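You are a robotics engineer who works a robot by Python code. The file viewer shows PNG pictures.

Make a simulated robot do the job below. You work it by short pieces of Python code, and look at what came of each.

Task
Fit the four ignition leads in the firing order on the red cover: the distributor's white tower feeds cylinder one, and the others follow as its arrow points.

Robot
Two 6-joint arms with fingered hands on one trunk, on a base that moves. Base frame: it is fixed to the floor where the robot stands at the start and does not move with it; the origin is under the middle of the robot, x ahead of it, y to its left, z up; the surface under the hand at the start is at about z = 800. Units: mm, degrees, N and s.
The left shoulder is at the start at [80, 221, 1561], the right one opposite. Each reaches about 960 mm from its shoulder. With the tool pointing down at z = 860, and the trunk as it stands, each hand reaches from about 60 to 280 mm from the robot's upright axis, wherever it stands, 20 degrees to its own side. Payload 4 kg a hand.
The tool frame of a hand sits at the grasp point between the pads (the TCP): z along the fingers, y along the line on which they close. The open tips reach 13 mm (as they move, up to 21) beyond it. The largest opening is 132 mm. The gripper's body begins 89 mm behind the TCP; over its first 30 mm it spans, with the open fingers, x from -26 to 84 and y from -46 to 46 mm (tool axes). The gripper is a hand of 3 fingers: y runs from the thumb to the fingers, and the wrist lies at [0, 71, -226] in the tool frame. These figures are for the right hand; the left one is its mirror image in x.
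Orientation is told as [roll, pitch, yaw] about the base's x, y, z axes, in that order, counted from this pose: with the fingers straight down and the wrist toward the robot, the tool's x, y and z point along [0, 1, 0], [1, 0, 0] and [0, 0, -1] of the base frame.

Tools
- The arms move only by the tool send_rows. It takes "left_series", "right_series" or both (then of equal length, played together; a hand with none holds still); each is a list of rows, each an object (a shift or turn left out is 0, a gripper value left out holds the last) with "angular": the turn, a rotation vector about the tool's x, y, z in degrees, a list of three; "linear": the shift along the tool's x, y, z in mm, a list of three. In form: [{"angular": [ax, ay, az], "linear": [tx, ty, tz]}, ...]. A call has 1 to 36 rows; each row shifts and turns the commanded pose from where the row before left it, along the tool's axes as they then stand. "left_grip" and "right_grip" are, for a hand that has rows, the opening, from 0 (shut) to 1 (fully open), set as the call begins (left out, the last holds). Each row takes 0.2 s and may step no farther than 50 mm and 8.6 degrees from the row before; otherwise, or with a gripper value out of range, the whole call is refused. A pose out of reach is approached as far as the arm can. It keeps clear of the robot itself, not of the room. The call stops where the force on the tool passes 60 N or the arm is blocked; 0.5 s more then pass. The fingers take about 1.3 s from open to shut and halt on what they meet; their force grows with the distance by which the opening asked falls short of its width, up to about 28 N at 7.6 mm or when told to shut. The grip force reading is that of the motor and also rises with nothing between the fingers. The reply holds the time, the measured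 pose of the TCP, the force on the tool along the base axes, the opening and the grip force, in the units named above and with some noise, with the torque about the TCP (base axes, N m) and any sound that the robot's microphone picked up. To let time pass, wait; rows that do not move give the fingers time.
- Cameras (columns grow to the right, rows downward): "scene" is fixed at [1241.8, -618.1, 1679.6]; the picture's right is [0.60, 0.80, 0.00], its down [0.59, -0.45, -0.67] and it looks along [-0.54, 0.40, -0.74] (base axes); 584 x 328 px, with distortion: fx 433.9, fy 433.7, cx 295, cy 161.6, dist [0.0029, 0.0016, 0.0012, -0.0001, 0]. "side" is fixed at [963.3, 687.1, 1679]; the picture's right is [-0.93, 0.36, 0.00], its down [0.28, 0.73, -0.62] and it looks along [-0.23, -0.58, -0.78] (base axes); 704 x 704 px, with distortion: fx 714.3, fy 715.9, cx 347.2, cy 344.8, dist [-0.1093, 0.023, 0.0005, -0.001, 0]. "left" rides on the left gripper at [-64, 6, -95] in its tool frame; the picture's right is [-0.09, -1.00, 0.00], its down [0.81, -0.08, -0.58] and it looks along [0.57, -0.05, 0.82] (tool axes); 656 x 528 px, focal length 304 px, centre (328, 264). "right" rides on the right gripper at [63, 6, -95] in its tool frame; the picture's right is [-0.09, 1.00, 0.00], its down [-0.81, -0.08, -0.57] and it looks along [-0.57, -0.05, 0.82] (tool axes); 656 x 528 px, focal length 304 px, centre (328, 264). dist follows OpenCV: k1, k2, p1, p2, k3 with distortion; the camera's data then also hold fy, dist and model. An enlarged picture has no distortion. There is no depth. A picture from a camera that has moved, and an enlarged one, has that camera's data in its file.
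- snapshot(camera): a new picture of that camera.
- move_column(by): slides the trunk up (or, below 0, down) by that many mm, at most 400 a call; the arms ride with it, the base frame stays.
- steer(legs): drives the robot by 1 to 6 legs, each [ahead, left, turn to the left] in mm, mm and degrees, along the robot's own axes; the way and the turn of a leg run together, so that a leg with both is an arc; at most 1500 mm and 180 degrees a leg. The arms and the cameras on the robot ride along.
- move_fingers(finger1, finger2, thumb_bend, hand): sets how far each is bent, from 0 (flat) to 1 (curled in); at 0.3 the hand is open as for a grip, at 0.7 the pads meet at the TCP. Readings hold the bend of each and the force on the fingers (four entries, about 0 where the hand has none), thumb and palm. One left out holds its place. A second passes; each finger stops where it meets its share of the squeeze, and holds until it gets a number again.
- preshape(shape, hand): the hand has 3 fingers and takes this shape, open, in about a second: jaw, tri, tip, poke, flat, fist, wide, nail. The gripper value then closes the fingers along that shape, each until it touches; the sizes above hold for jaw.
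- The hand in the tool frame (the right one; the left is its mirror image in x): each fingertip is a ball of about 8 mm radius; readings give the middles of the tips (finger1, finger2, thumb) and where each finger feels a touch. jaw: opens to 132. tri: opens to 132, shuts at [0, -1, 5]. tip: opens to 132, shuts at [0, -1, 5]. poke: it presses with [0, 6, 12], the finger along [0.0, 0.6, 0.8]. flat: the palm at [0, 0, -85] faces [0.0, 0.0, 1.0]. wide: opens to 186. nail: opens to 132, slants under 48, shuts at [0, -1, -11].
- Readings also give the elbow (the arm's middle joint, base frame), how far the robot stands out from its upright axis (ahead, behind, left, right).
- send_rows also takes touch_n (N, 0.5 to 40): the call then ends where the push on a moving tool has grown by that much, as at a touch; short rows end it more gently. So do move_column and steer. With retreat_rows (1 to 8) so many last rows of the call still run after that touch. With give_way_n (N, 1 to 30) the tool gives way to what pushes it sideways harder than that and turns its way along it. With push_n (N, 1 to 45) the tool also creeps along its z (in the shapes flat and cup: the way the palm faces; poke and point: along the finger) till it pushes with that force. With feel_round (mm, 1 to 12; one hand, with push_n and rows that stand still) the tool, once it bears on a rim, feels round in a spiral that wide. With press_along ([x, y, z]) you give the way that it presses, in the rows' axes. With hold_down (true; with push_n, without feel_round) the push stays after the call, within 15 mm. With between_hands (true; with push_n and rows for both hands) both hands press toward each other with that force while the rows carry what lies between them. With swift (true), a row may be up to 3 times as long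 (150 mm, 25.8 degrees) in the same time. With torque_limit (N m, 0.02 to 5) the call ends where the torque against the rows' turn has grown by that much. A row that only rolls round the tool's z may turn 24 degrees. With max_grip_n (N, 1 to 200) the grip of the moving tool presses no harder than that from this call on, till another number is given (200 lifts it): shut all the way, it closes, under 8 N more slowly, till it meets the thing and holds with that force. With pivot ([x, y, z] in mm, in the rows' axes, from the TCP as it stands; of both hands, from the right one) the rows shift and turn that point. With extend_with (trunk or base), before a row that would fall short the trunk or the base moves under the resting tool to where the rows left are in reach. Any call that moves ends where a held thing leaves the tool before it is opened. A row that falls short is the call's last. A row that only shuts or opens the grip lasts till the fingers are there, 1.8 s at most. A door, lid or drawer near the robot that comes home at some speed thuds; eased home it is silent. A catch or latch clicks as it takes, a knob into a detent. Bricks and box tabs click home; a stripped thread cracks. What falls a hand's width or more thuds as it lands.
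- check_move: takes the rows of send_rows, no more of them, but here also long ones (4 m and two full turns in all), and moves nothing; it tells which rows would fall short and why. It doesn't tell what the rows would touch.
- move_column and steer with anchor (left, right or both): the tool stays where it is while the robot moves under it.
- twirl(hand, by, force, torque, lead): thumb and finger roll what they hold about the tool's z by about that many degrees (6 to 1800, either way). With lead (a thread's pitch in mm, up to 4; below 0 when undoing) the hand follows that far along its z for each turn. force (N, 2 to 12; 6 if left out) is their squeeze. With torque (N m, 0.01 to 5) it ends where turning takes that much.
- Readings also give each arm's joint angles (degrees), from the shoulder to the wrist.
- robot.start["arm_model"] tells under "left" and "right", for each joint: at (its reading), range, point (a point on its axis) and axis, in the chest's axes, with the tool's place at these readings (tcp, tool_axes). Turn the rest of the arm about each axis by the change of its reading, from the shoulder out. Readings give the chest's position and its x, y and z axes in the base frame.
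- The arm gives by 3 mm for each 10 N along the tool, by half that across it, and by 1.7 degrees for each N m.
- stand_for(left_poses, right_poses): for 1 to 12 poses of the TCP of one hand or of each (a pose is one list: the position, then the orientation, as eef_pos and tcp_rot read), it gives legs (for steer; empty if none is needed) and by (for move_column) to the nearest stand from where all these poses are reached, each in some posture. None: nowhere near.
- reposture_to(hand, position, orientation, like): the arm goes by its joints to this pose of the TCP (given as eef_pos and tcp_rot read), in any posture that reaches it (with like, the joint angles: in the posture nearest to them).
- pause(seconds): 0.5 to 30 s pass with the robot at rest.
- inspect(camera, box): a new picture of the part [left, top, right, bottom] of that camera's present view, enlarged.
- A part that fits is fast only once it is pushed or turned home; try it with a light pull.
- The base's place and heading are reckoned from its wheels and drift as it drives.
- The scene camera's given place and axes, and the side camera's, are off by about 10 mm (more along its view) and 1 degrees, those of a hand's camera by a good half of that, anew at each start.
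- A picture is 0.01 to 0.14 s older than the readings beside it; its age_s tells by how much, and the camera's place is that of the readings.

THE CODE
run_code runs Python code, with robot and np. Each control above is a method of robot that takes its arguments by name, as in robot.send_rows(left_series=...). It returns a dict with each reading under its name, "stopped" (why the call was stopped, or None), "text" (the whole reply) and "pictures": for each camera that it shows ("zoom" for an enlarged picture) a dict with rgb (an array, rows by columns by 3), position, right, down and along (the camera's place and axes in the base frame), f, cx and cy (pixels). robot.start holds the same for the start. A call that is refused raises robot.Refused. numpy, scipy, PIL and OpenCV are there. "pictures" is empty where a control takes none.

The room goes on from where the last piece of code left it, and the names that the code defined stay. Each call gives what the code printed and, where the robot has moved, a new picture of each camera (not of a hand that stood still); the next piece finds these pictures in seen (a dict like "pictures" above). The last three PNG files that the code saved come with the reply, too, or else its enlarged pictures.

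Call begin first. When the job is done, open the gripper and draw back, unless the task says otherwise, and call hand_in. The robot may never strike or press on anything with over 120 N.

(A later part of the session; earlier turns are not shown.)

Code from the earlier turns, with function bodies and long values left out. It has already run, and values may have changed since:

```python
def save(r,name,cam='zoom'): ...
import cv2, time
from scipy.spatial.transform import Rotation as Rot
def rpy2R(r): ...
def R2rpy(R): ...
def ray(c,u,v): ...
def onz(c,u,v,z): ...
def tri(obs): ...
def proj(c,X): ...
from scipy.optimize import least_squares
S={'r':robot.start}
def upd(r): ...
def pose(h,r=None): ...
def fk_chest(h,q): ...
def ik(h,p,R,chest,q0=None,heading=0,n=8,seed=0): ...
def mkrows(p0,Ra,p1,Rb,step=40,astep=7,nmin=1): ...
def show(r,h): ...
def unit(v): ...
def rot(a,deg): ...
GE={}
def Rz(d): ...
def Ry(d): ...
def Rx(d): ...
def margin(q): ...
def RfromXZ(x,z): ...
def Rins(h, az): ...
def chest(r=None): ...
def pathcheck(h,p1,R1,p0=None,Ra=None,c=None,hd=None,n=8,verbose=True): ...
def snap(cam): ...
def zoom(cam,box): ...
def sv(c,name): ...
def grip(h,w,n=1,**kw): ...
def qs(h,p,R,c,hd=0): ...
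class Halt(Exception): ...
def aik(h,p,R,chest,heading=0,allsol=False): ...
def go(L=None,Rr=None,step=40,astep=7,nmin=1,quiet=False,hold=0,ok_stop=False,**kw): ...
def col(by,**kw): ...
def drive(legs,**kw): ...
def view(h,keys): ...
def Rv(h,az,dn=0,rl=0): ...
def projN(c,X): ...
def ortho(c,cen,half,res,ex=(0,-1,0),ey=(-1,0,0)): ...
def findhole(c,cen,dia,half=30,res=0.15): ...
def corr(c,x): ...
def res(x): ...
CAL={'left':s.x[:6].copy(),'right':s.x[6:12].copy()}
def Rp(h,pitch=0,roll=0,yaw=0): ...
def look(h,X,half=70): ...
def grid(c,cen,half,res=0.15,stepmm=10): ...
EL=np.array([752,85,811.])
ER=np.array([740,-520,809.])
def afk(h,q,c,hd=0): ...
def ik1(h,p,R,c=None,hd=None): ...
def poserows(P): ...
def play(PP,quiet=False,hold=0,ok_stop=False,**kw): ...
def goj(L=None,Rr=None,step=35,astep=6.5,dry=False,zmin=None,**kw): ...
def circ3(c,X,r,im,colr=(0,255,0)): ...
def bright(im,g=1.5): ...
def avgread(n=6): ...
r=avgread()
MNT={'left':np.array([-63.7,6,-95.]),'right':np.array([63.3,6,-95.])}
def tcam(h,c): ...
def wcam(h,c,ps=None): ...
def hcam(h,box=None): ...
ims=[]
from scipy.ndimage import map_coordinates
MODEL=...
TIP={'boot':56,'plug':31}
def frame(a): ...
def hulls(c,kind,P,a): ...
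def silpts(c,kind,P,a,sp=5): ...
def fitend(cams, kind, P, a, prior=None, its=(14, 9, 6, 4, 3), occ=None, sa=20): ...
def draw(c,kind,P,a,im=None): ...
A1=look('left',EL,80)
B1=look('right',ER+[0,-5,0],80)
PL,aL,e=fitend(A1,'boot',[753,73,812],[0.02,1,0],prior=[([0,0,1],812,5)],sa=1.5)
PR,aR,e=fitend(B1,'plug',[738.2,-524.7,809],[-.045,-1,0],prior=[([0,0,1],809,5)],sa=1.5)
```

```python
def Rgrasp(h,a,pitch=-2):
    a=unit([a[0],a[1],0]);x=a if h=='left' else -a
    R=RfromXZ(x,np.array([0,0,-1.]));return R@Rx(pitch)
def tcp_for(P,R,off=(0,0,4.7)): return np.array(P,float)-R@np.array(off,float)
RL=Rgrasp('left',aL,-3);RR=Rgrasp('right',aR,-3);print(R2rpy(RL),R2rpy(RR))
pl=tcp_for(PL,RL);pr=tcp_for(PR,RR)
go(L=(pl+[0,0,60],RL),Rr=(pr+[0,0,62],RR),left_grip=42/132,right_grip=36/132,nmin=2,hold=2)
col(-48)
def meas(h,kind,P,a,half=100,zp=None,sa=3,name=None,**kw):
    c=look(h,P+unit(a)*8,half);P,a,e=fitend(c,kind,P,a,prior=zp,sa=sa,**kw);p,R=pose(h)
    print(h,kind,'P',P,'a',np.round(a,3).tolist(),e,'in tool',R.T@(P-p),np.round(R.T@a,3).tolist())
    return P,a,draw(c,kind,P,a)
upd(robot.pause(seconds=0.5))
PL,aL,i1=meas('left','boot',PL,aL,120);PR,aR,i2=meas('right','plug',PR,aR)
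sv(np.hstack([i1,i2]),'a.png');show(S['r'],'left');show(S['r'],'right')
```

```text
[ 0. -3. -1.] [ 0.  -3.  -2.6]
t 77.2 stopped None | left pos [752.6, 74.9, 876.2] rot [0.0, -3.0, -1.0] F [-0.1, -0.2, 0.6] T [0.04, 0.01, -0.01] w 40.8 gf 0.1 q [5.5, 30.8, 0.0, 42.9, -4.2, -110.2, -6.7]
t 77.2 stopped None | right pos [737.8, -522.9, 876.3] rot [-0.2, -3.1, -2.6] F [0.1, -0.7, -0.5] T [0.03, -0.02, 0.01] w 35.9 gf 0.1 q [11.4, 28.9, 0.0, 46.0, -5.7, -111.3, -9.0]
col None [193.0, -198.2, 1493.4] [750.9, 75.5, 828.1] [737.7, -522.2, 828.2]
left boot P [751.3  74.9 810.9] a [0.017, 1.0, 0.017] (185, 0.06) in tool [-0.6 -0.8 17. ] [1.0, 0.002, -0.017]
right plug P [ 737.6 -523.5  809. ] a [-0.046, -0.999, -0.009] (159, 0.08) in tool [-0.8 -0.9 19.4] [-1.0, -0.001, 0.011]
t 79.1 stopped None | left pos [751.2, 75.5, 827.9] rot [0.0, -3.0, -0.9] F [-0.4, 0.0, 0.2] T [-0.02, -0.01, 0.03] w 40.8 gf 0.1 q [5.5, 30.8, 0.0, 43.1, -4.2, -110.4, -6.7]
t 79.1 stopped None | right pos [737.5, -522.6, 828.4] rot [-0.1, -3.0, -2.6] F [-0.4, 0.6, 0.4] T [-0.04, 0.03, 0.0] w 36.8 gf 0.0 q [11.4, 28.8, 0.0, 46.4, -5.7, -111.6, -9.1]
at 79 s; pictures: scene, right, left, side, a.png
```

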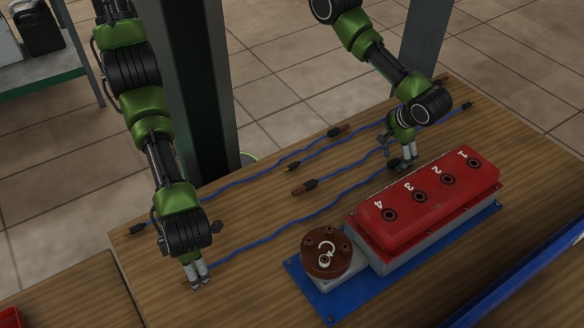

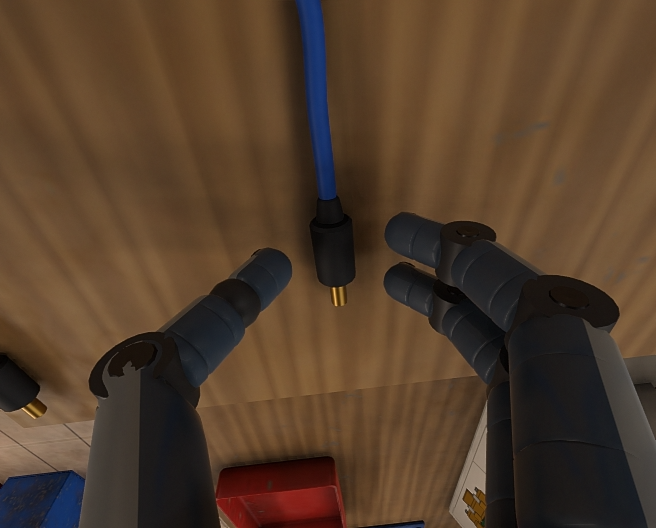

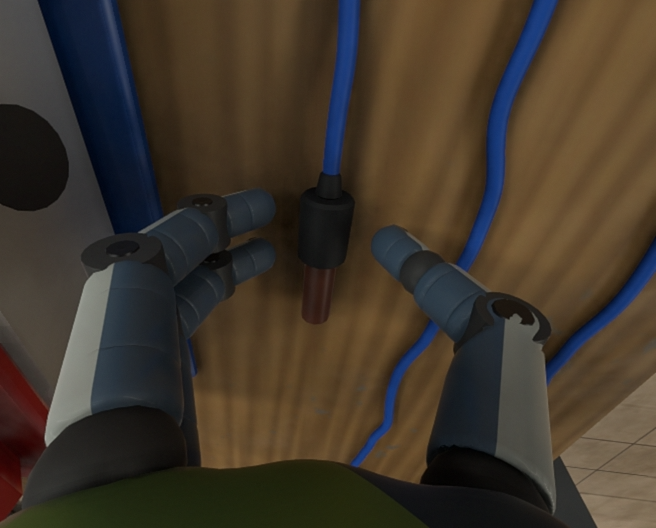

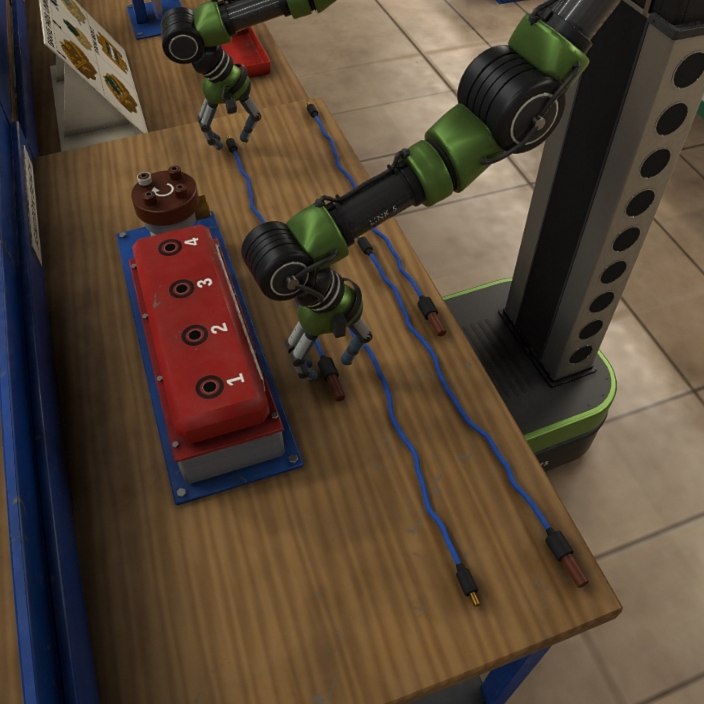

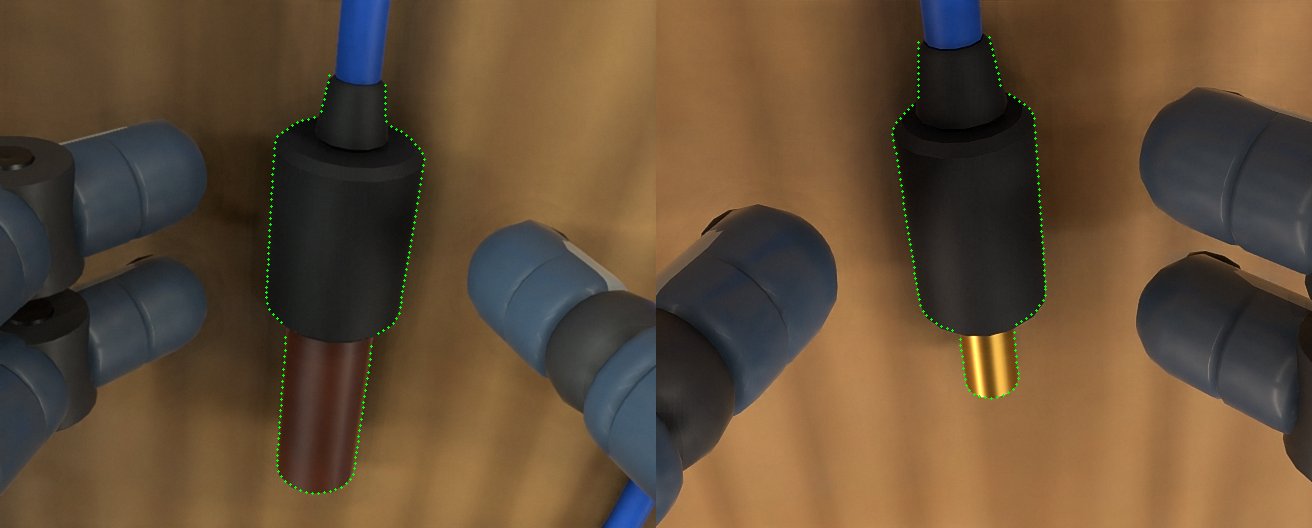

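```python
RL=Rgrasp('left',aL,-1.5);RR=Rgrasp('right',aR,-1.5)
pl=tcp_for(PL,RL);pr=tcp_for(PR,RR);print(pl,pr)
pathcheck('left',pl-[0,0,6],RL);pathcheck('right',pr-[0,0,4],RR)
go(L=(pl+[0,0,5],RL),Rr=(pr+[0,0,7],RR),nmin=3,hold=1)
r=go(Rr=(pr-[0,0,4],RR),step=1,touch_n=2.5,ok_stop=True);print(r['right_finger forces'])
r=go(L=(pl-[0,0,6],RL),step=1,touch_n=2.5,ok_stop=True);print(r['left_finger forces'])
PL,aL,i1=meas('left','boot',PL,aL,120);PR,aR,i2=meas('right','plug',PR,aR)
sv(np.hstack([i1,i2]),'a.png')
```

```text
[751.2  74.9 815.6] [ 737.4 -523.5  813.7]
left margins [4, 4, 5, 6, 6, 7, 8, 9, 10] end q [   5.6   35.2    0.    31.7   -4.1 -105.4   -6. ]
right margins [3, 4, 4, 5, 5, 6, 7, 8, 9] end q [  11.1   33.6    0.    34.6   -5.6 -106.5   -8.4]
t 80.2 stopped None | left pos [752.7, 73.7, 820.9] rot [-0.3, -1.6, -1.0] F [-0.2, -0.4, 0.4] T [0.04, -0.01, 0.0] w 40.8 gf 0.0 q [5.4, 33.5, 0.0, 36.7, -4.0, -108.2, -6.5]
t 80.2 stopped None | right pos [738.0, -524.5, 819.2] rot [0.0, -1.8, -2.7] F [-0.1, 0.1, 0.1] T [0.0, 0.01, 0.0] w 36.8 gf 0.0 q [11.5, 31.4, 0.0, 40.2, -5.8, -109.3, -8.8]
t 82.3 stopped stopped in row 8 (right hand): the force on the tool changed by as much as was asked; the commanded pose now lies on the row's line, as far along as the tool got | right pos [738.7, -523.8, 815.7] rot [0.0, -1.7, -2.7] F [0.4, 0.1, 1.1] T [0.02, 0.02, 0.03] w 37.5 gf 0.0 q [11.4, 32.3, 0.0, 37.7, -5.7, -107.8, -8.7]
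[0.1, 0.1, 0.1, 0.0, 0.8, 0.0]
t 84.9 stopped stopped in row 10 (left hand): the force on the tool changed by as much as was asked; the commanded pose now lies on the row's line, as far along as the tool got | left pos [751.4, 75.0, 815.2] rot [-0.3, -1.6, -1.0] F [0.6, 0.4, 0.7] T [0.02, 0.01, -0.03] w 41.8 gf 0.0 q [5.4, 34.5, 0.0, 33.8, -4.0, -106.4, -6.4]
[0.0, 0.0, 0.1, 0.0, 0.7, 0.1]
left boot P [752.3  74.9 811.5] a [0.02, 1.0, 0.016] (196, 0.06) in tool [-0.1  0.8  3.7] [1.0, 0.003, -0.022]
right plug P [ 737.9 -524.   809.4] a [-0.049, -0.999, -0.01] (171, 0.08) in tool [-0.1 -0.8  6.3] [-1.0, -0.002, 0.012]
at 85 s; pictures: scene, right, left, side, a.png
```

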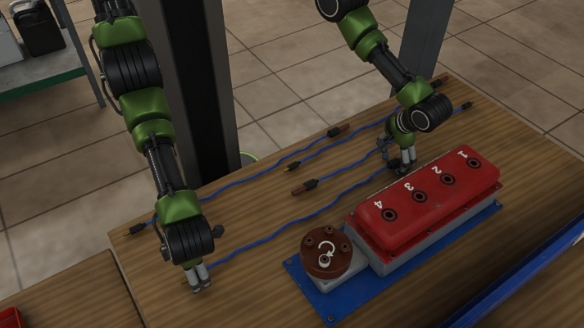

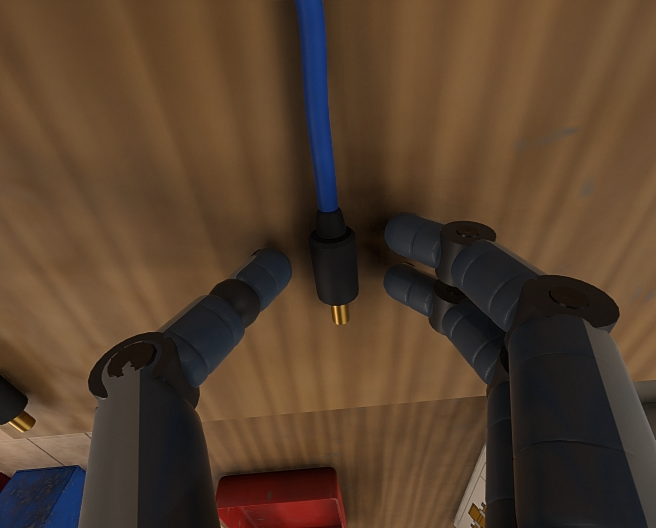

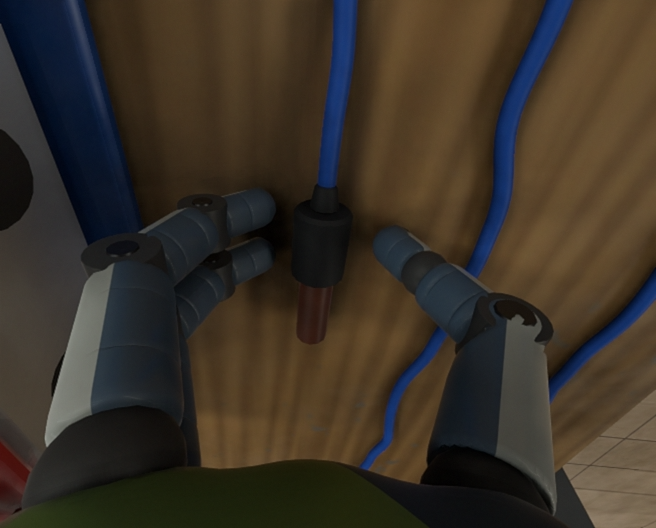

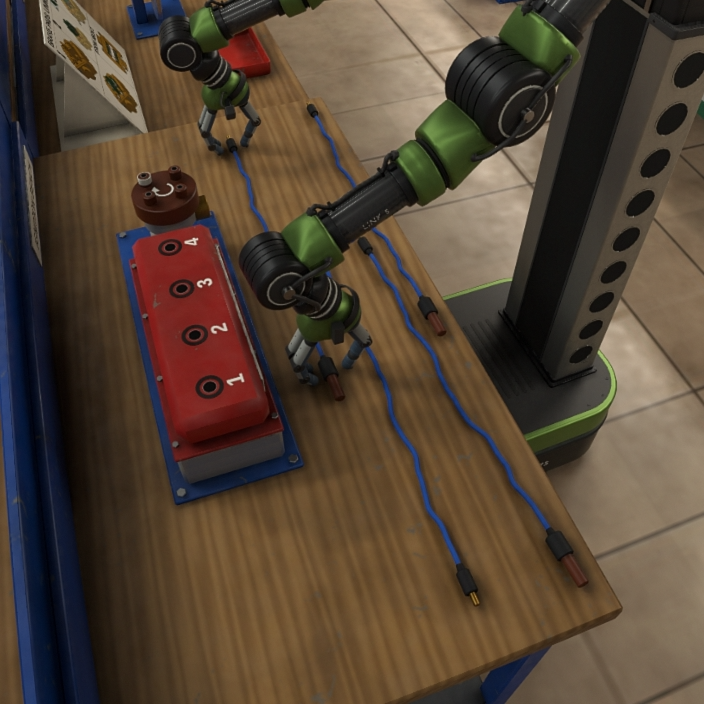

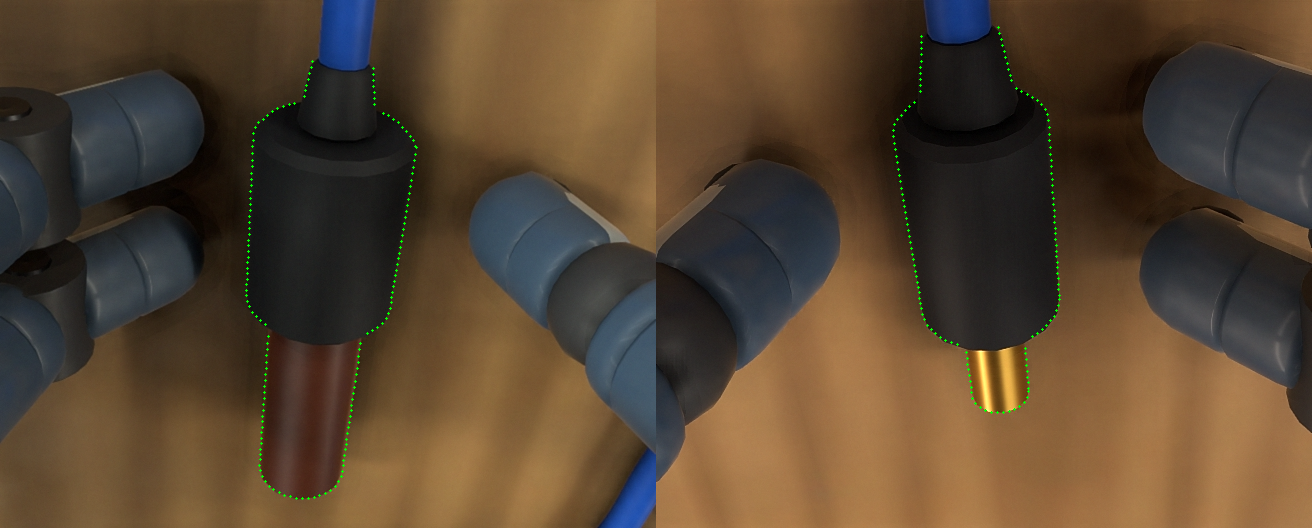

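```python
def fing(r,h): print(h,'w',r[h+'_grip_width'],'gf',r[h+'_finger_force'],r[h+'_finger forces'],r[h+'_fingertips'],'F',r[h+'_force'])
p,R=pose('left');p2,R2=pose('right')
go(L=(p+[0.6,0,1.0],None),Rr=(p2+[-0.6,0,0.2],None),hold=1,quiet=True)
r=upd(robot.send_rows(left_series=[{}]*4,right_series=[{}]*4,left_grip=0,right_grip=0,max_grip_n=15))
fing(r,'left');fing(r,'right');print(r['text'])
PL,aL,i1=meas('left','boot',PL,aL,120);PR,aR,i2=meas('right','plug',PR,aR)
sv(np.hstack([i1,i2]),'a.png')
```

```text
left w 20.0 gf 14.4 [6.9, 7.0, 0.0, 0.0, 13.7, 0.0] [[-11.4, 16.2, 4.9], [12.0, 15.5, 4.8], [0.4, -18.0, 3.1]] F [-0.3, -0.2, 0.8]
right w 14.4 gf 14.7 [6.5, 6.8, 0.0, 0.1, 13.3, 0.1] [[12.0, 17.3, 4.9], [-11.9, 16.7, 5.5], [-0.1, -11.5, 2.9]] F [-0.6, -0.1, -0.3]
time: 87.7
left_eef_pos: [751.7, 74.3, 817.1]
left_tcp_rot: [-0.3, -1.6, -1.0]
left_force: [-0.3, -0.2, 0.8]
left_mean force: [0.24, -0.1, -0.07]
left_wrist_torque: [0.0, -0.02, 0.04]
left_grip_width: 20.0
left_finger_force: 14.4
left_shape: jaw
left_bend: [0.65, 0.65, 0.64]
left_finger forces: [6.9, 7.0, 0.0, 0.0, 13.7, 0.0]
left_fingertips: [[-11.4, 16.2, 4.9], [12.0, 15.5, 4.8], [0.4, -18.0, 3.1]]
left_touch: [[-10.7, 11.6, 3.5], [11.9, 10.7, 4.2], [-0.4, -11.9, 5.0]]
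left_joint angles: [5.4, 34.1, 0.0, 34.8, -4.0, -106.8, -6.4]
left_elbow: [508.7, 45.1, 1203.5]
right_eef_pos: [737.9, -523.6, 815.1]
right_tcp_rot: [0.0, -1.8, -2.7]
right_force: [-0.6, -0.1, -0.3]
right_mean force: [-0.04, 0.07, 0.59]
right_wrist_torque: [0.05, 0.01, -0.01]
right_grip_width: 14.4
right_finger_force: 14.7
right_shape: jaw
right_bend: [0.65, 0.65, 0.67]
right_finger forces: [6.5, 6.8, 0.0, 0.1, 13.3, 0.1]
right_fingertips: [[12.0, 17.3, 4.9], [-11.9, 16.7, 5.5], [-0.1, -11.5, 2.9]]
right_touch: [[10.8, 10.6, 5.7], [-12.3, 11.5, 5.2], [0.2, -6.5, 3.4]]
right_joint angles: [11.4, 32.0, 0.0, 38.3, -5.7, -108.0, -8.7]
right_elbow: [493.7, -465.6, 1197.0]
left joints allow a turn about the tool's z of: [160.0, -180.0]
right joints allow a turn about the tool's z of: [180.0, -160.0]
trunk travel left (down, up): [-746.0, 94.0]
robot x, y, heading: [187.7, -198.0, -0.2]
stands out: [685.0, 290.0, 315.0, 375.0]
chest position: [193.2, -198.6, 1494.8]
chest axes: [[1.0, 0.001, -0.0033], [-0.001, 1.0, 0.0001], [0.0033, -0.0001, 1.0]]
left boot P [750.8  74.6 812.9] a [0.018, 1.0, 0.011] (185, 0.08) in tool [ 0.3 -1.   4.2] [1.0, 0.001, -0.016]
right plug P [ 739.4 -518.5  817.3] a [-0.069, -0.989, -0.132] (82, 0.12) in tool [ 5.2  1.4 -2.1] [-0.991, -0.027, 0.131]
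at 88 s; pictures: scene, right, left, side, a.png
```

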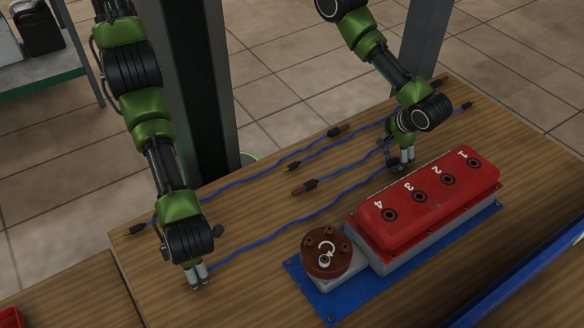

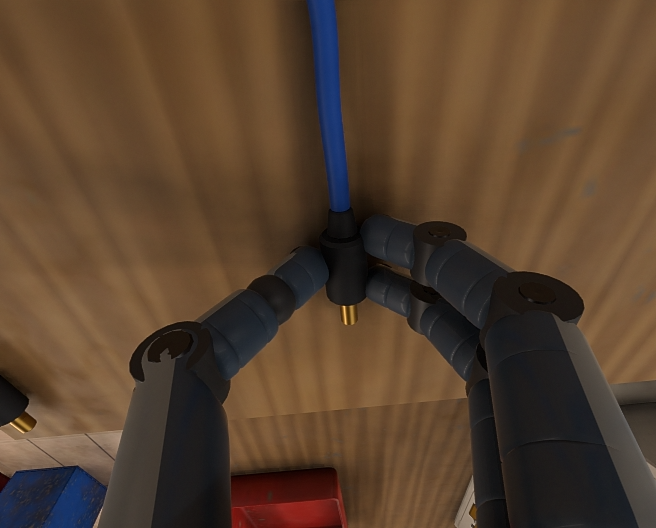

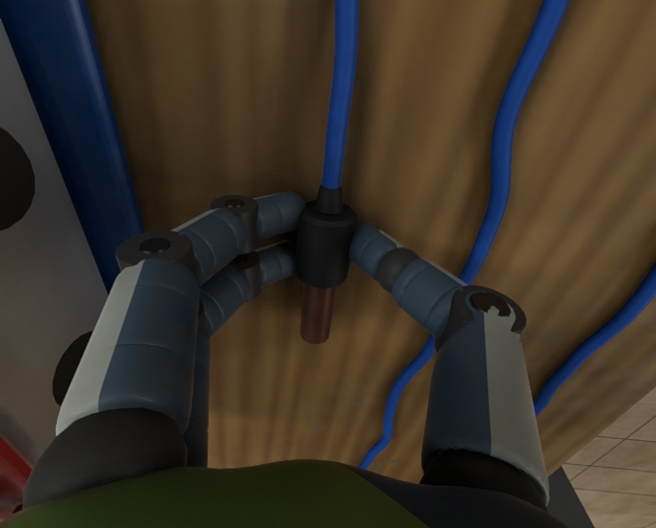

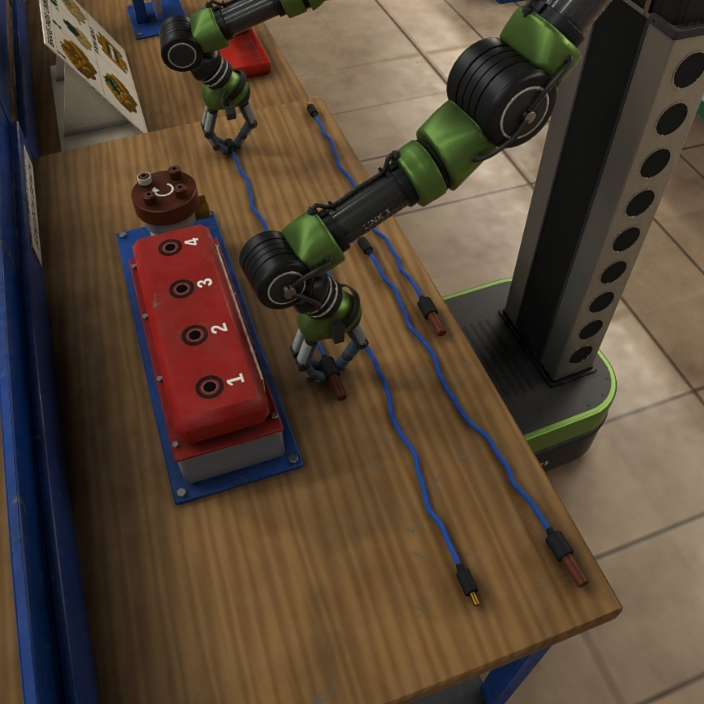

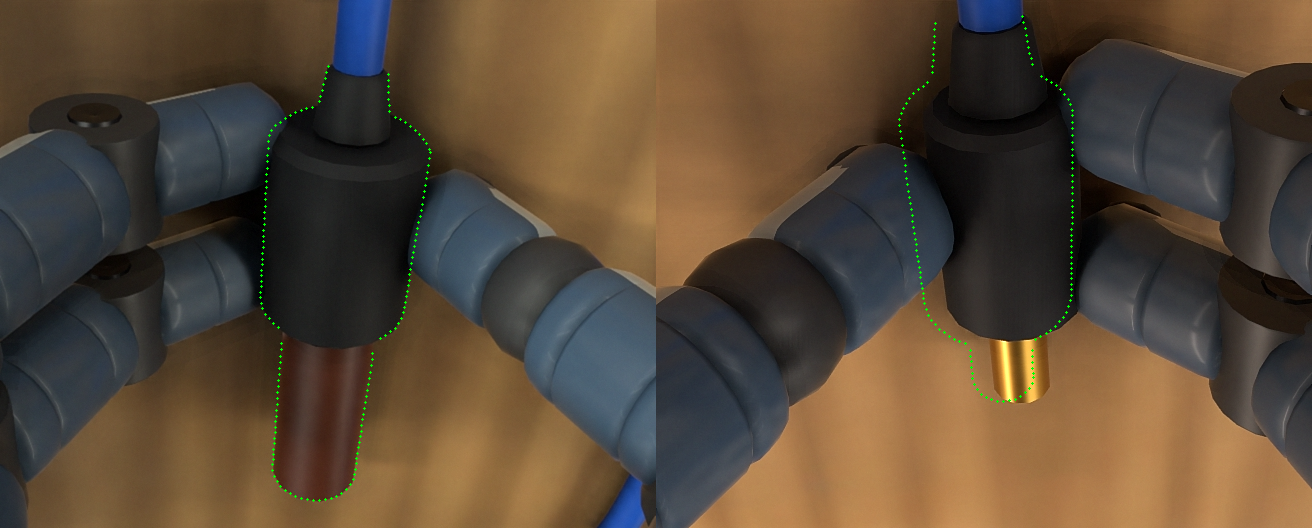

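```python
HELD={}
def inhand(h,kind,half=None,sa=6,verbose=True,init=None):
    r=S['r'];sg=1 if h=='left' else -1
    if init is None:
        ft=np.array(r[h+'_fingertips']);P=np.array([0,((ft[0,1]+ft[1,1])/2+ft[2,1]+0.5)/2,5.0]);a=np.array([sg,0,0.])
        if h in HELD: a=HELD[h][1];P[[0,2]]=HELD[h][0][[0,2]]
    else: P,a=init
    half=half or (110 if kind=='boot' else 95)
    t=tcam(h,{'f':303.7,'cx':328,'cy':264});u,v=projN(t,P+a*(14 if kind=='boot' else 3))
    c=tcam(h,zoom(h,[u-half,v-half*.805,u+half,v+half*.805]))
    rgb=cv2.GaussianBlur(c['rgb'],(0,0),1.5).astype(float);bl=((rgb[...,2]-rgb[...,0])/(rgb.sum(-1)+30)>0.05)&((rgb[...,2]-rgb[...,0])/(rgb.sum(-1)+30)<0.22)
    occ=cv2.dilate(cv2.morphologyEx(bl.astype(np.uint8),cv2.MORPH_OPEN,np.ones((7,7))),np.ones((9,9)))>0
    P,a,e=fitend(c,kind,P,a,prior=[([0,0,1],5,3)],sa=sa,occ=[occ]);HELD[h]=(P,a,kind)
    if verbose: print(h,kind,'in tool P',P,'a',np.round(a,3).tolist(),'tip',P+a*TIP[kind],e)
    return draw(c,kind,P,a)
r=upd(robot.send_rows(left_series=[{}]*3,right_series=[{}]*3,left_grip=0,right_grip=0,max_grip_n=200))
fing(r,'left');fing(r,'right')
r=col(70);fing(r,'left');fing(r,'right')
sv(np.hstack([inhand('left','boot'),inhand('right','plug')]),'a.png')
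```

```text
left w 20.0 gf 27.8 [12.8, 12.8, 0.1, 0.1, 25.5, 0.0] [[-11.4, 16.2, 4.9], [12.0, 15.5, 4.8], [-0.1, -17.2, 2.8]] F [0.8, 0.4, -1.0]
right w 15.0 gf 27.9 [13.1, 12.8, 0.0, 0.1, 26.2, 0.0] [[12.0, 17.3, 4.9], [-11.9, 16.7, 5.5], [0.7, -11.5, 1.8]] F [-0.2, 0.3, 0.5]
col the held thing left the tool; the commanded pose is now the measured one [194.7, -199.2, 1538.8] [751.0, 74.0, 858.3] [737.9, -523.7, 856.5]
Traceback (most recent call last):
  File "code26", line 19, in <module>
    r=col(70);fing(r,'left');fing(r,'right')
  File "code11", line 22, in col
    if r['stopped'] and not kw: raise Halt(r['stopped'])
                                ^^^^^^^^^^^^^^^^^^^^^^^^
Halt: the held thing left the tool; the commanded pose is now the measured one
at 90 s; pictures: scene, right, left, side
```

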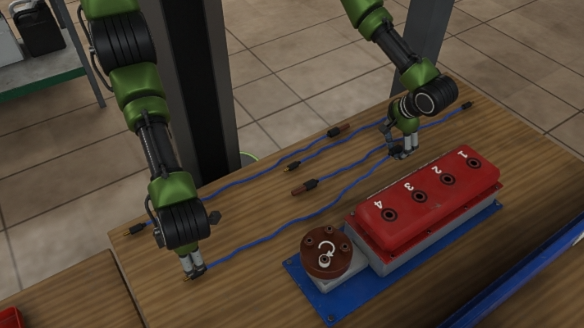

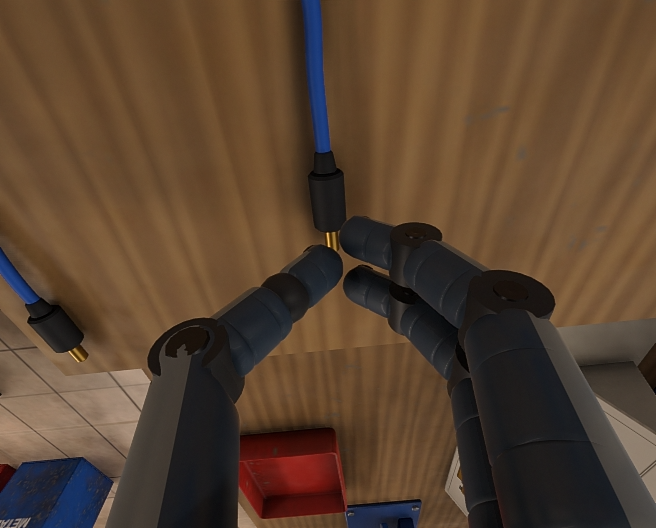

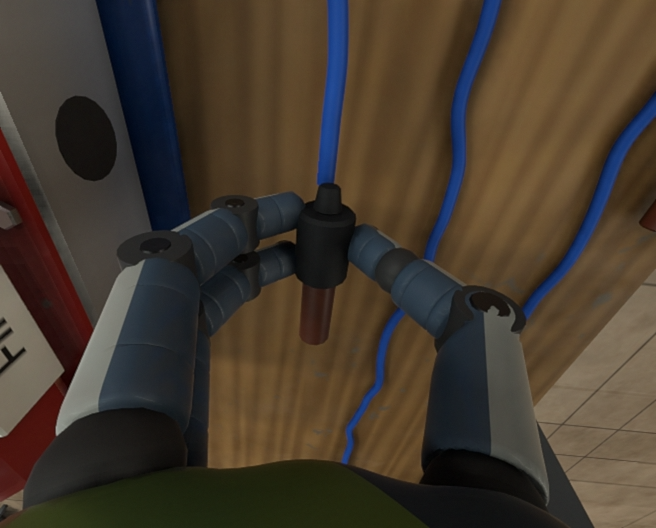

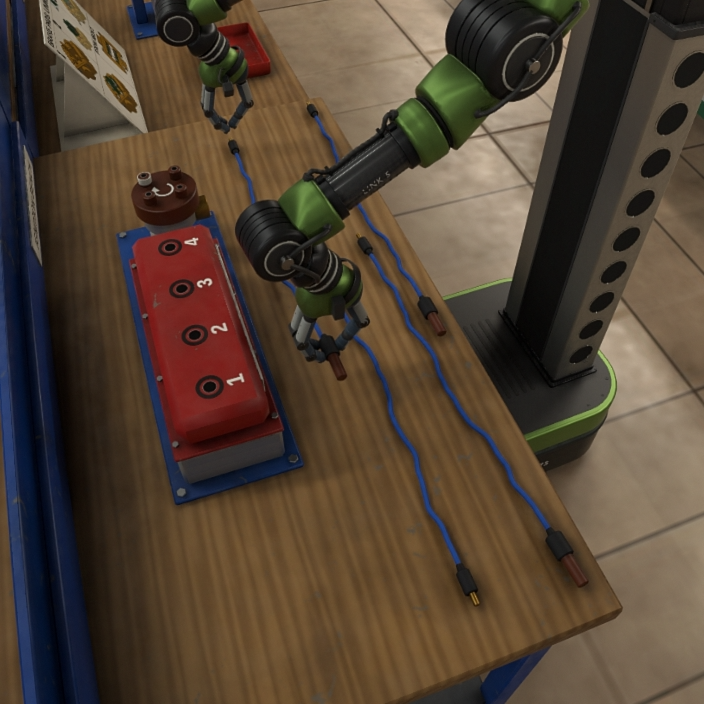

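```python
r=S['r'];fing(r,'left');print(r.get('left_touch'))
i1=inhand('left','boot')
r=upd(robot.send_rows(left_series=[{}]*3,left_grip=0,max_grip_n=14));fing(r,'left')
inhand('left','boot')
for i in range(2):
    r=upd(robot.pause(seconds=5));fing(r,'left');print(r.get('left_touch'));i2=inhand('left','boot')
r=grip('right',34,2);fing(r,'right')
PR,aR,i3=meas('right','plug',np.array([738,-518,809.4]),[-0.05,-1,0],90,zp=[([0,0,1],809.4,1)],its=(40,25,14,9,6,4,3))
sv(np.hstack([i2,i3]),'a.png')
```

```text
left w 20.0 gf 28.6 [12.6, 13.0, 0.1, 0.1, 25.4, 0.0] [[-11.4, 16.2, 4.9], [12.0, 15.5, 4.8], [-0.1, -17.2, 2.8]] F [-0.6, 1.5, 1.9]
[[-12.2, 11.1, 3.5], [12.0, 11.8, 3.4], [0.1, -12.4, 4.9]]
left boot in tool P [ 0.4 -0.6  3.9] a [1.0, 0.001, -0.023] tip [56.4 -0.5  2.6] (161, 0.09)
left w 18.7 gf 14.4 [6.5, 7.2, 0.0, 0.1, 13.5, 0.1] [[-11.4, 16.2, 4.9], [12.0, 15.5, 4.8], [0.1, -18.9, 4.2]] F [0.0, -0.1, 0.0]
left boot in tool P [ 0.5 -1.6  4.6] a [0.999, -0.002, -0.037] tip [56.4 -1.7  2.5] (163, 0.08)
left w 18.9 gf 13.9 [6.6, 5.9, 0.0, 0.0, 12.6, 0.0] [[-11.4, 16.2, 4.9], [12.0, 15.5, 4.8], [0.1, -18.9, 4.2]] F [0.3, -0.1, -0.9]
[[-11.2, 9.6, 3.8], [11.7, 9.3, 4.3], [-0.2, -12.1, 5.5]]
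left boot in tool P [ 0.5 -1.6  4.6] a [0.999, -0.003, -0.039] tip [56.4 -1.8  2.4] (162, 0.09)
left w 18.9 gf 14.3 [6.7, 5.7, 0.1, 0.0, 12.4, 0.0] [[-11.4, 16.2, 4.9], [12.0, 15.5, 4.8], [0.1, -18.9, 4.2]] F [-0.7, 0.2, -0.1]
[[-10.6, 9.5, 3.5], [11.8, 9.6, 3.7], [-0.4, -12.7, 5.5]]
left boot in tool P [ 0.5 -1.4  4.7] a [1.0, 0.004, -0.026] tip [56.4 -1.2  3.2] (163, 0.09)
right w 34.5 gf 0.2 [0.0, 0.0, 0.1, 0.0, 0.0, 0.0] [[12.1, 25.4, 5.3], [-12.1, 25.1, 4.4], [0.0, -26.5, 3.8]] F [0.7, 0.1, 0.4]
right plug P [ 735.8 -518.   808.5] a [-0.055, -0.998, -0.011] (166, 0.08) in tool [ 6.3 -3.3 49. ] [-1.0, -0.008, 0.011]
at 103 s; pictures: scene, right, side, a.png
```

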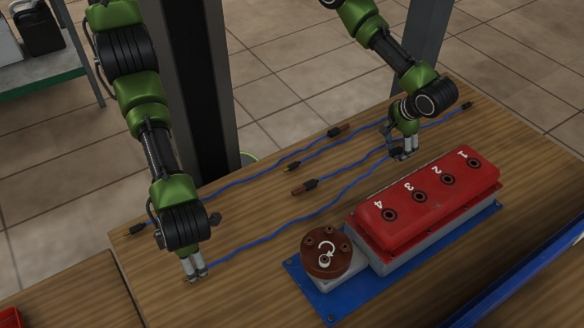

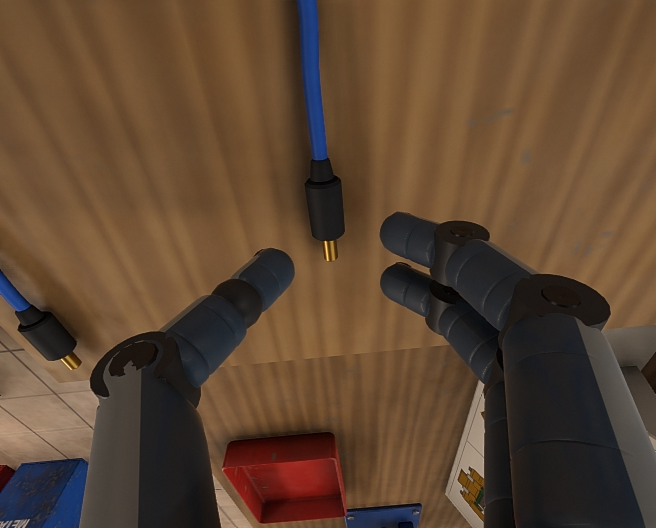

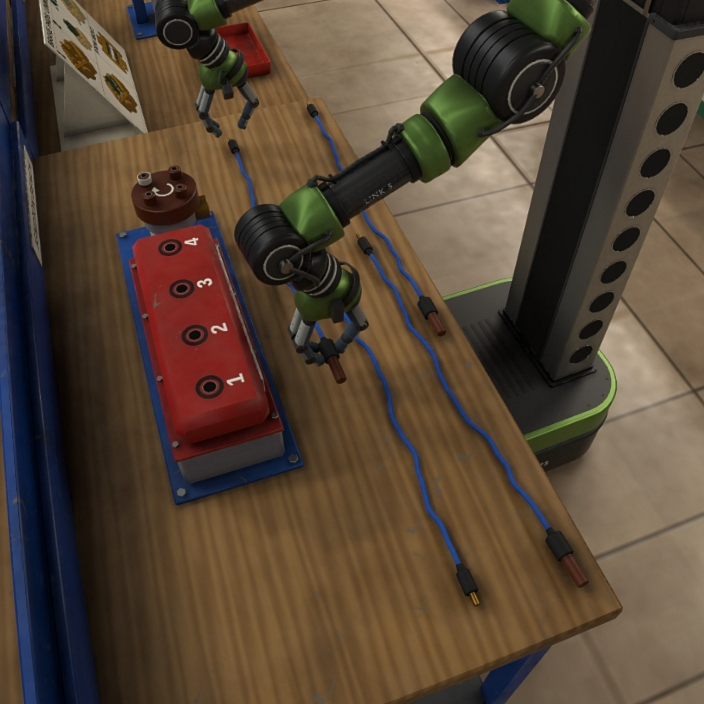

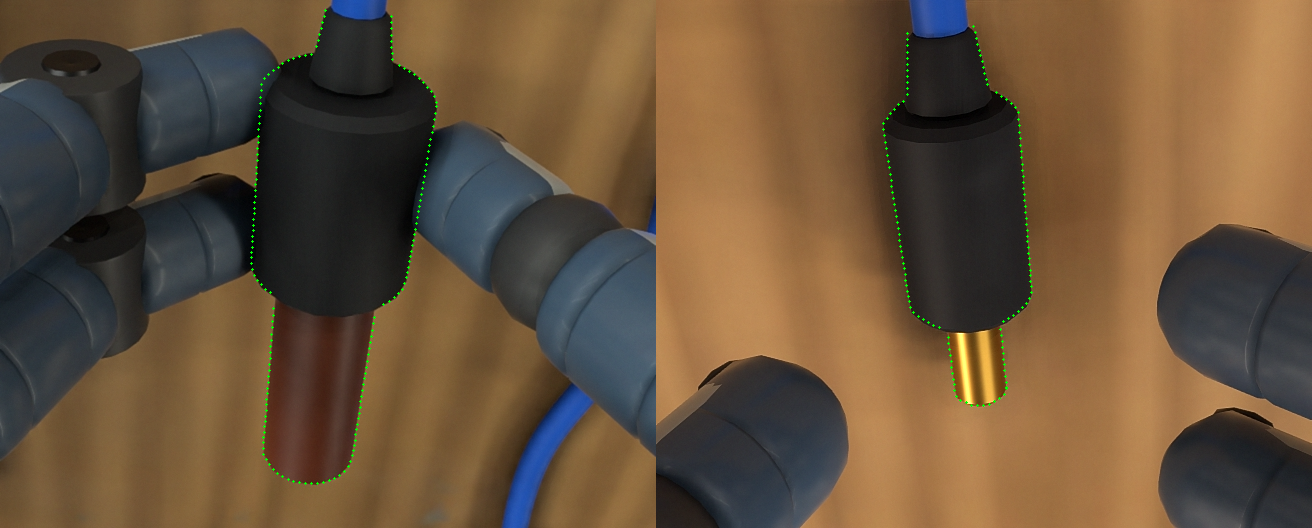

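```python
p,R=pose('left');RR=Rgrasp('right',aR,-2.5);pr=tcp_for(PR,RR)
go(L=(p+[0,-10,5],None),Rr=(pr+[0,0,46],RR),right_grip=28/132,hold=1,nmin=2)
col(-38)
upd(robot.pause(seconds=0.5))
PR,aR,i3=meas('right','plug',PR,aR,90)
pr=tcp_for(PR,RR,(0,0,4))
go(Rr=([pr[0],pr[1],820],RR),hold=1)
r=go(Rr=([pr[0],pr[1],810],RR),step=1,touch_n=5,ok_stop=True);fing(r,'right');print(r.get('right_touch'))
PR,aR,i3=meas('right','plug',PR,aR,90)
sv(i3,'a.png')
```

```text
t 103.5 stopped None | left pos [751.3, 65.1, 865.0] rot [-0.2, -1.7, -1.0] F [0.3, 0.7, -1.4] T [0.01, 0.03, 0.01] w 18.9 gf 13.7 q [4.4, 32.1, 0.0, 40.5, -3.4, -110.6, -5.7]
t 103.5 stopped None | right pos [736.6, -518.0, 859.8] rot [0.1, -2.3, -3.0] F [-0.2, -0.2, -0.6] T [0.02, -0.01, 0.02] w 28.9 gf 0.1 q [11.0, 29.5, 0.0, 44.2, -5.0, -110.8, -8.1]
col None [193.1, -199.3, 1493.4] [750.0, 65.4, 826.4] [736.0, -517.9, 822.2]
right plug P [ 735.9 -511.1  814.4] a [-0.052, -0.999, 0.016] (47, 0.07) in tool [7.2 0.2 7.2] [-1.0, 0.001, -0.018]
t 106.0 stopped None | right pos [738.2, -510.5, 819.9] rot [-0.2, -2.7, -3.2] F [-0.5, 0.9, -0.5] T [-0.02, -0.03, 0.0] w 29.0 gf 0.0 q [10.1, 29.2, 0.0, 44.3, -4.7, -110.3, -7.1]
t 108.4 stopped stopped in row 9 (right hand): the force on the tool changed by as much as was asked; the commanded pose now lies on the row's line, as far along as the tool got | right pos [735.1, -510.5, 815.6] rot [-0.2, -2.7, -3.0] F [1.2, 1.2, 3.0] T [0.0, 0.02, -0.01] w 27.6 gf 0.0 q [10.3, 29.4, 0.0, 43.3, -4.7, -109.5, -7.1]
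right w 27.6 gf 0.0 [0.1, 0.0, 0.1, 0.0, 2.0, 0.0] [[11.6, 22.0, 5.4], [-11.2, 22.4, 4.8], [0.1, -23.9, 3.8]] F [1.2, 1.2, 3.0]
[None, None, [1.4, -23.9, 14.8]]
right plug P [ 735.6 -506.9  817.3] a [-0.001, -1.0, 0.006] (66, 0.16) in tool [ 3.6  0.4 -1.7] [-0.999, 0.051, -0.0]
at 108 s; pictures: scene, right, left, side, a.png
```

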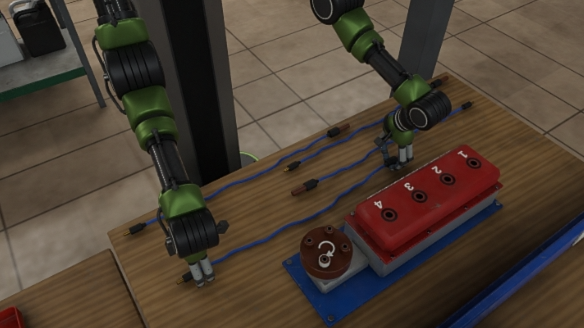

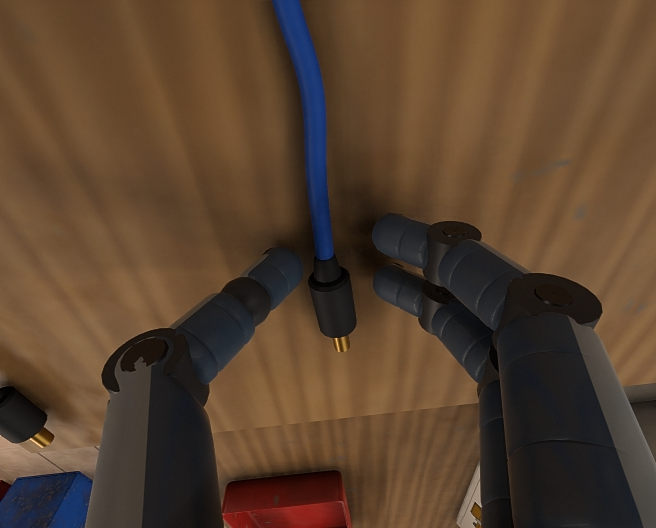

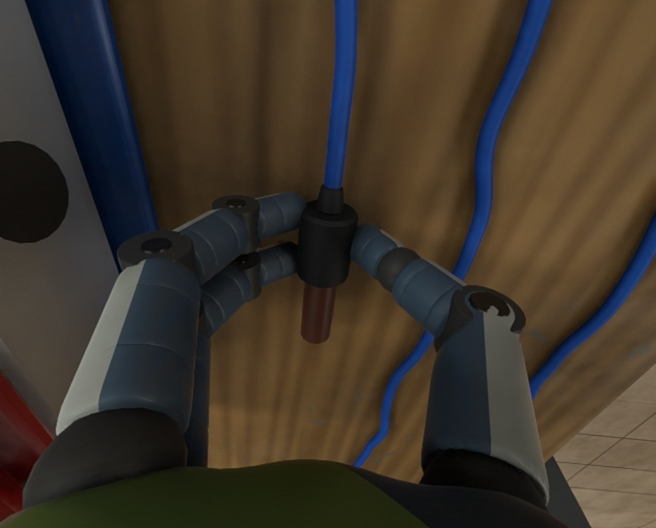

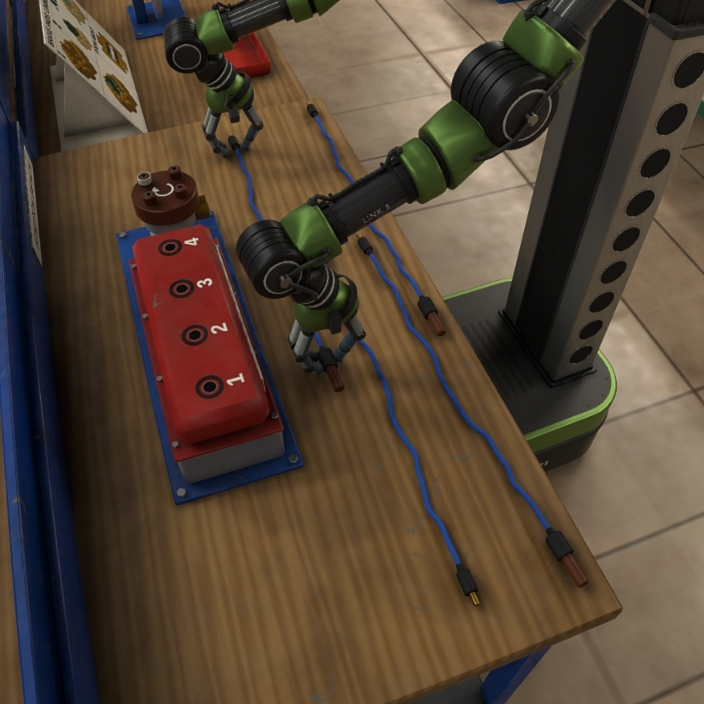

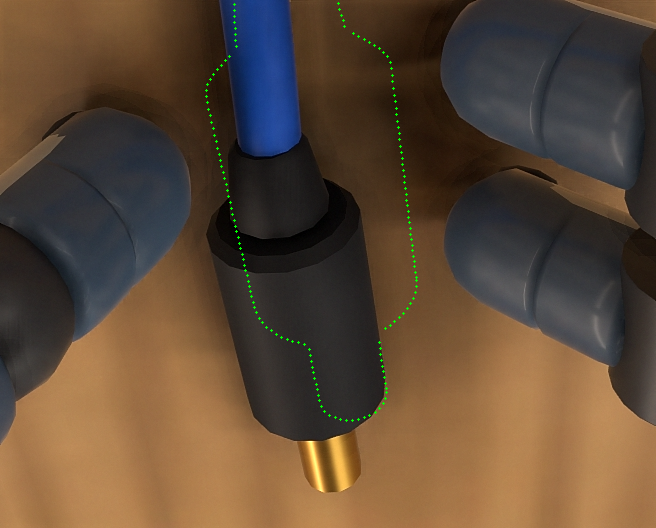

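```python
def gradmaps(c,sig):
    lab=cv2.GaussianBlur(cv2.cvtColor((255*(c['rgb']/255.)**.6).astype(np.uint8),cv2.COLOR_RGB2LAB).astype(np.float32)*np.float32([1,2,2]),(0,0),sig)
    return cv2.Sobel(lab,cv2.CV_32F,1,0)/8,cv2.Sobel(lab,cv2.CV_32F,0,1)/8
def coarse(c,kind,P,a,d1,d2,ax,r1=20,r2=20,ra=15,st=1.0,sta=3):
    mm=np.linalg.norm(P-c['position'])/c['f'];gx,gy=gradmaps(c,max(1,0.45/mm));H,W=gx.shape[:2];best=(-1,)
    U,V=np.meshgrid(np.arange(-r1,r1+.01,st),np.arange(-r2,r2+.01,st));D=U.reshape(-1,1)*np.array(d1,float)+V.reshape(-1,1)*np.array(d2,float)
    cap=2.0*mm/0.13
    for an in np.arange(-ra,ra+.01,sta):
        b=rot(ax,an)@unit(a);L,N=silpts(c,kind,P,b,max(3,1.5/mm));X=P+L@np.array(frame(b))
        uv=np.round(projN(c,X[None]+D[:,None])).astype(int);ok=(uv[...,0]>=0)&(uv[...,0]<W)&(uv[...,1]>=0)&(uv[...,1]<H)
        u=np.clip(uv[...,0],0,W-1);v=np.clip(uv[...,1],0,H-1)
        g=np.linalg.norm(gx[v,u]*N[None,:,0,None]+gy[v,u]*N[None,:,1,None],axis=-1)
        gt=np.linalg.norm(gx[v,u]*N[None,:,1,None]-gy[v,u]*N[None,:,0,None],axis=-1)
        sc_=(np.clip(g-gt,0,cap)*ok).mean(1)/cap;j=sc_.argmax()
        if sc_[j]>best[0]: best=(sc_[j],P+D[j],b)
    return best
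ZT=800.0
def table(h,kind,P,a,rng=20,ra=15,half=None,zs=1.5):
    P=np.array([P[0],P[1],ZT+(12 if kind=='boot' else 9.2)],float);a=unit([a[0],a[1],0])
    c0=hcam(h);d=np.linalg.norm(P-c0['position']);half=half or float(np.clip(304*((52 if kind=='boot' else 40)+rng)/d,55,170))
    c=look(h,P+a*(14 if kind=='boot' else 3),half)
    sc_,P,a=coarse(c,kind,P,a,[1,0,0],[0,1,0],[0,0,1],rng,rng,ra)
    P,a,e=fitend(c,kind,P,a,prior=[([0,0,1],P[2],zs)],sa=2.5);p,R=pose(h);tot=len(silpts(c,kind,P,a)[0])
    print(h,kind,'score %.2f'%sc_,'P',P,'a',np.round(a,3).tolist(),e,tot,'in tool',R.T@(P-p),np.round(R.T@a,3).tolist())
    im=draw(c,kind,P,a)
    if e[0]<0.6*tot or e[1]>0.15: sv(im,'bad.png');raise Halt('bad fit')
    return P,a,im
p,R=pose('right');go(Rr=(p+[0,0,14],None),hold=2,right_grip=32/132)
t0=time.time();PR,aR,i3=table('right','plug',[736,-524,809],[-.05,-1,0]);print(time.time()-t0)
sv(i3,'a.png')
```

```text
t 109.2 stopped None | right pos [734.0, -511.0, 828.7] rot [-0.2, -2.7, -3.2] F [0.3, -0.3, -0.6] T [0.01, -0.03, -0.02] w 32.0 gf 0.0 q [10.2, 27.8, 0.0, 48.2, -4.8, -112.8, -7.4]
right plug score 0.89 P [ 730.4 -531.6  808.1] a [-0.004, -1.0, -0.011] (104, 0.07) 104 in tool [-20.7  -3.4  20.5] [-0.999, 0.051, 0.017]
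6.274844408035278
at 109 s; pictures: scene, right, side, a.png
```

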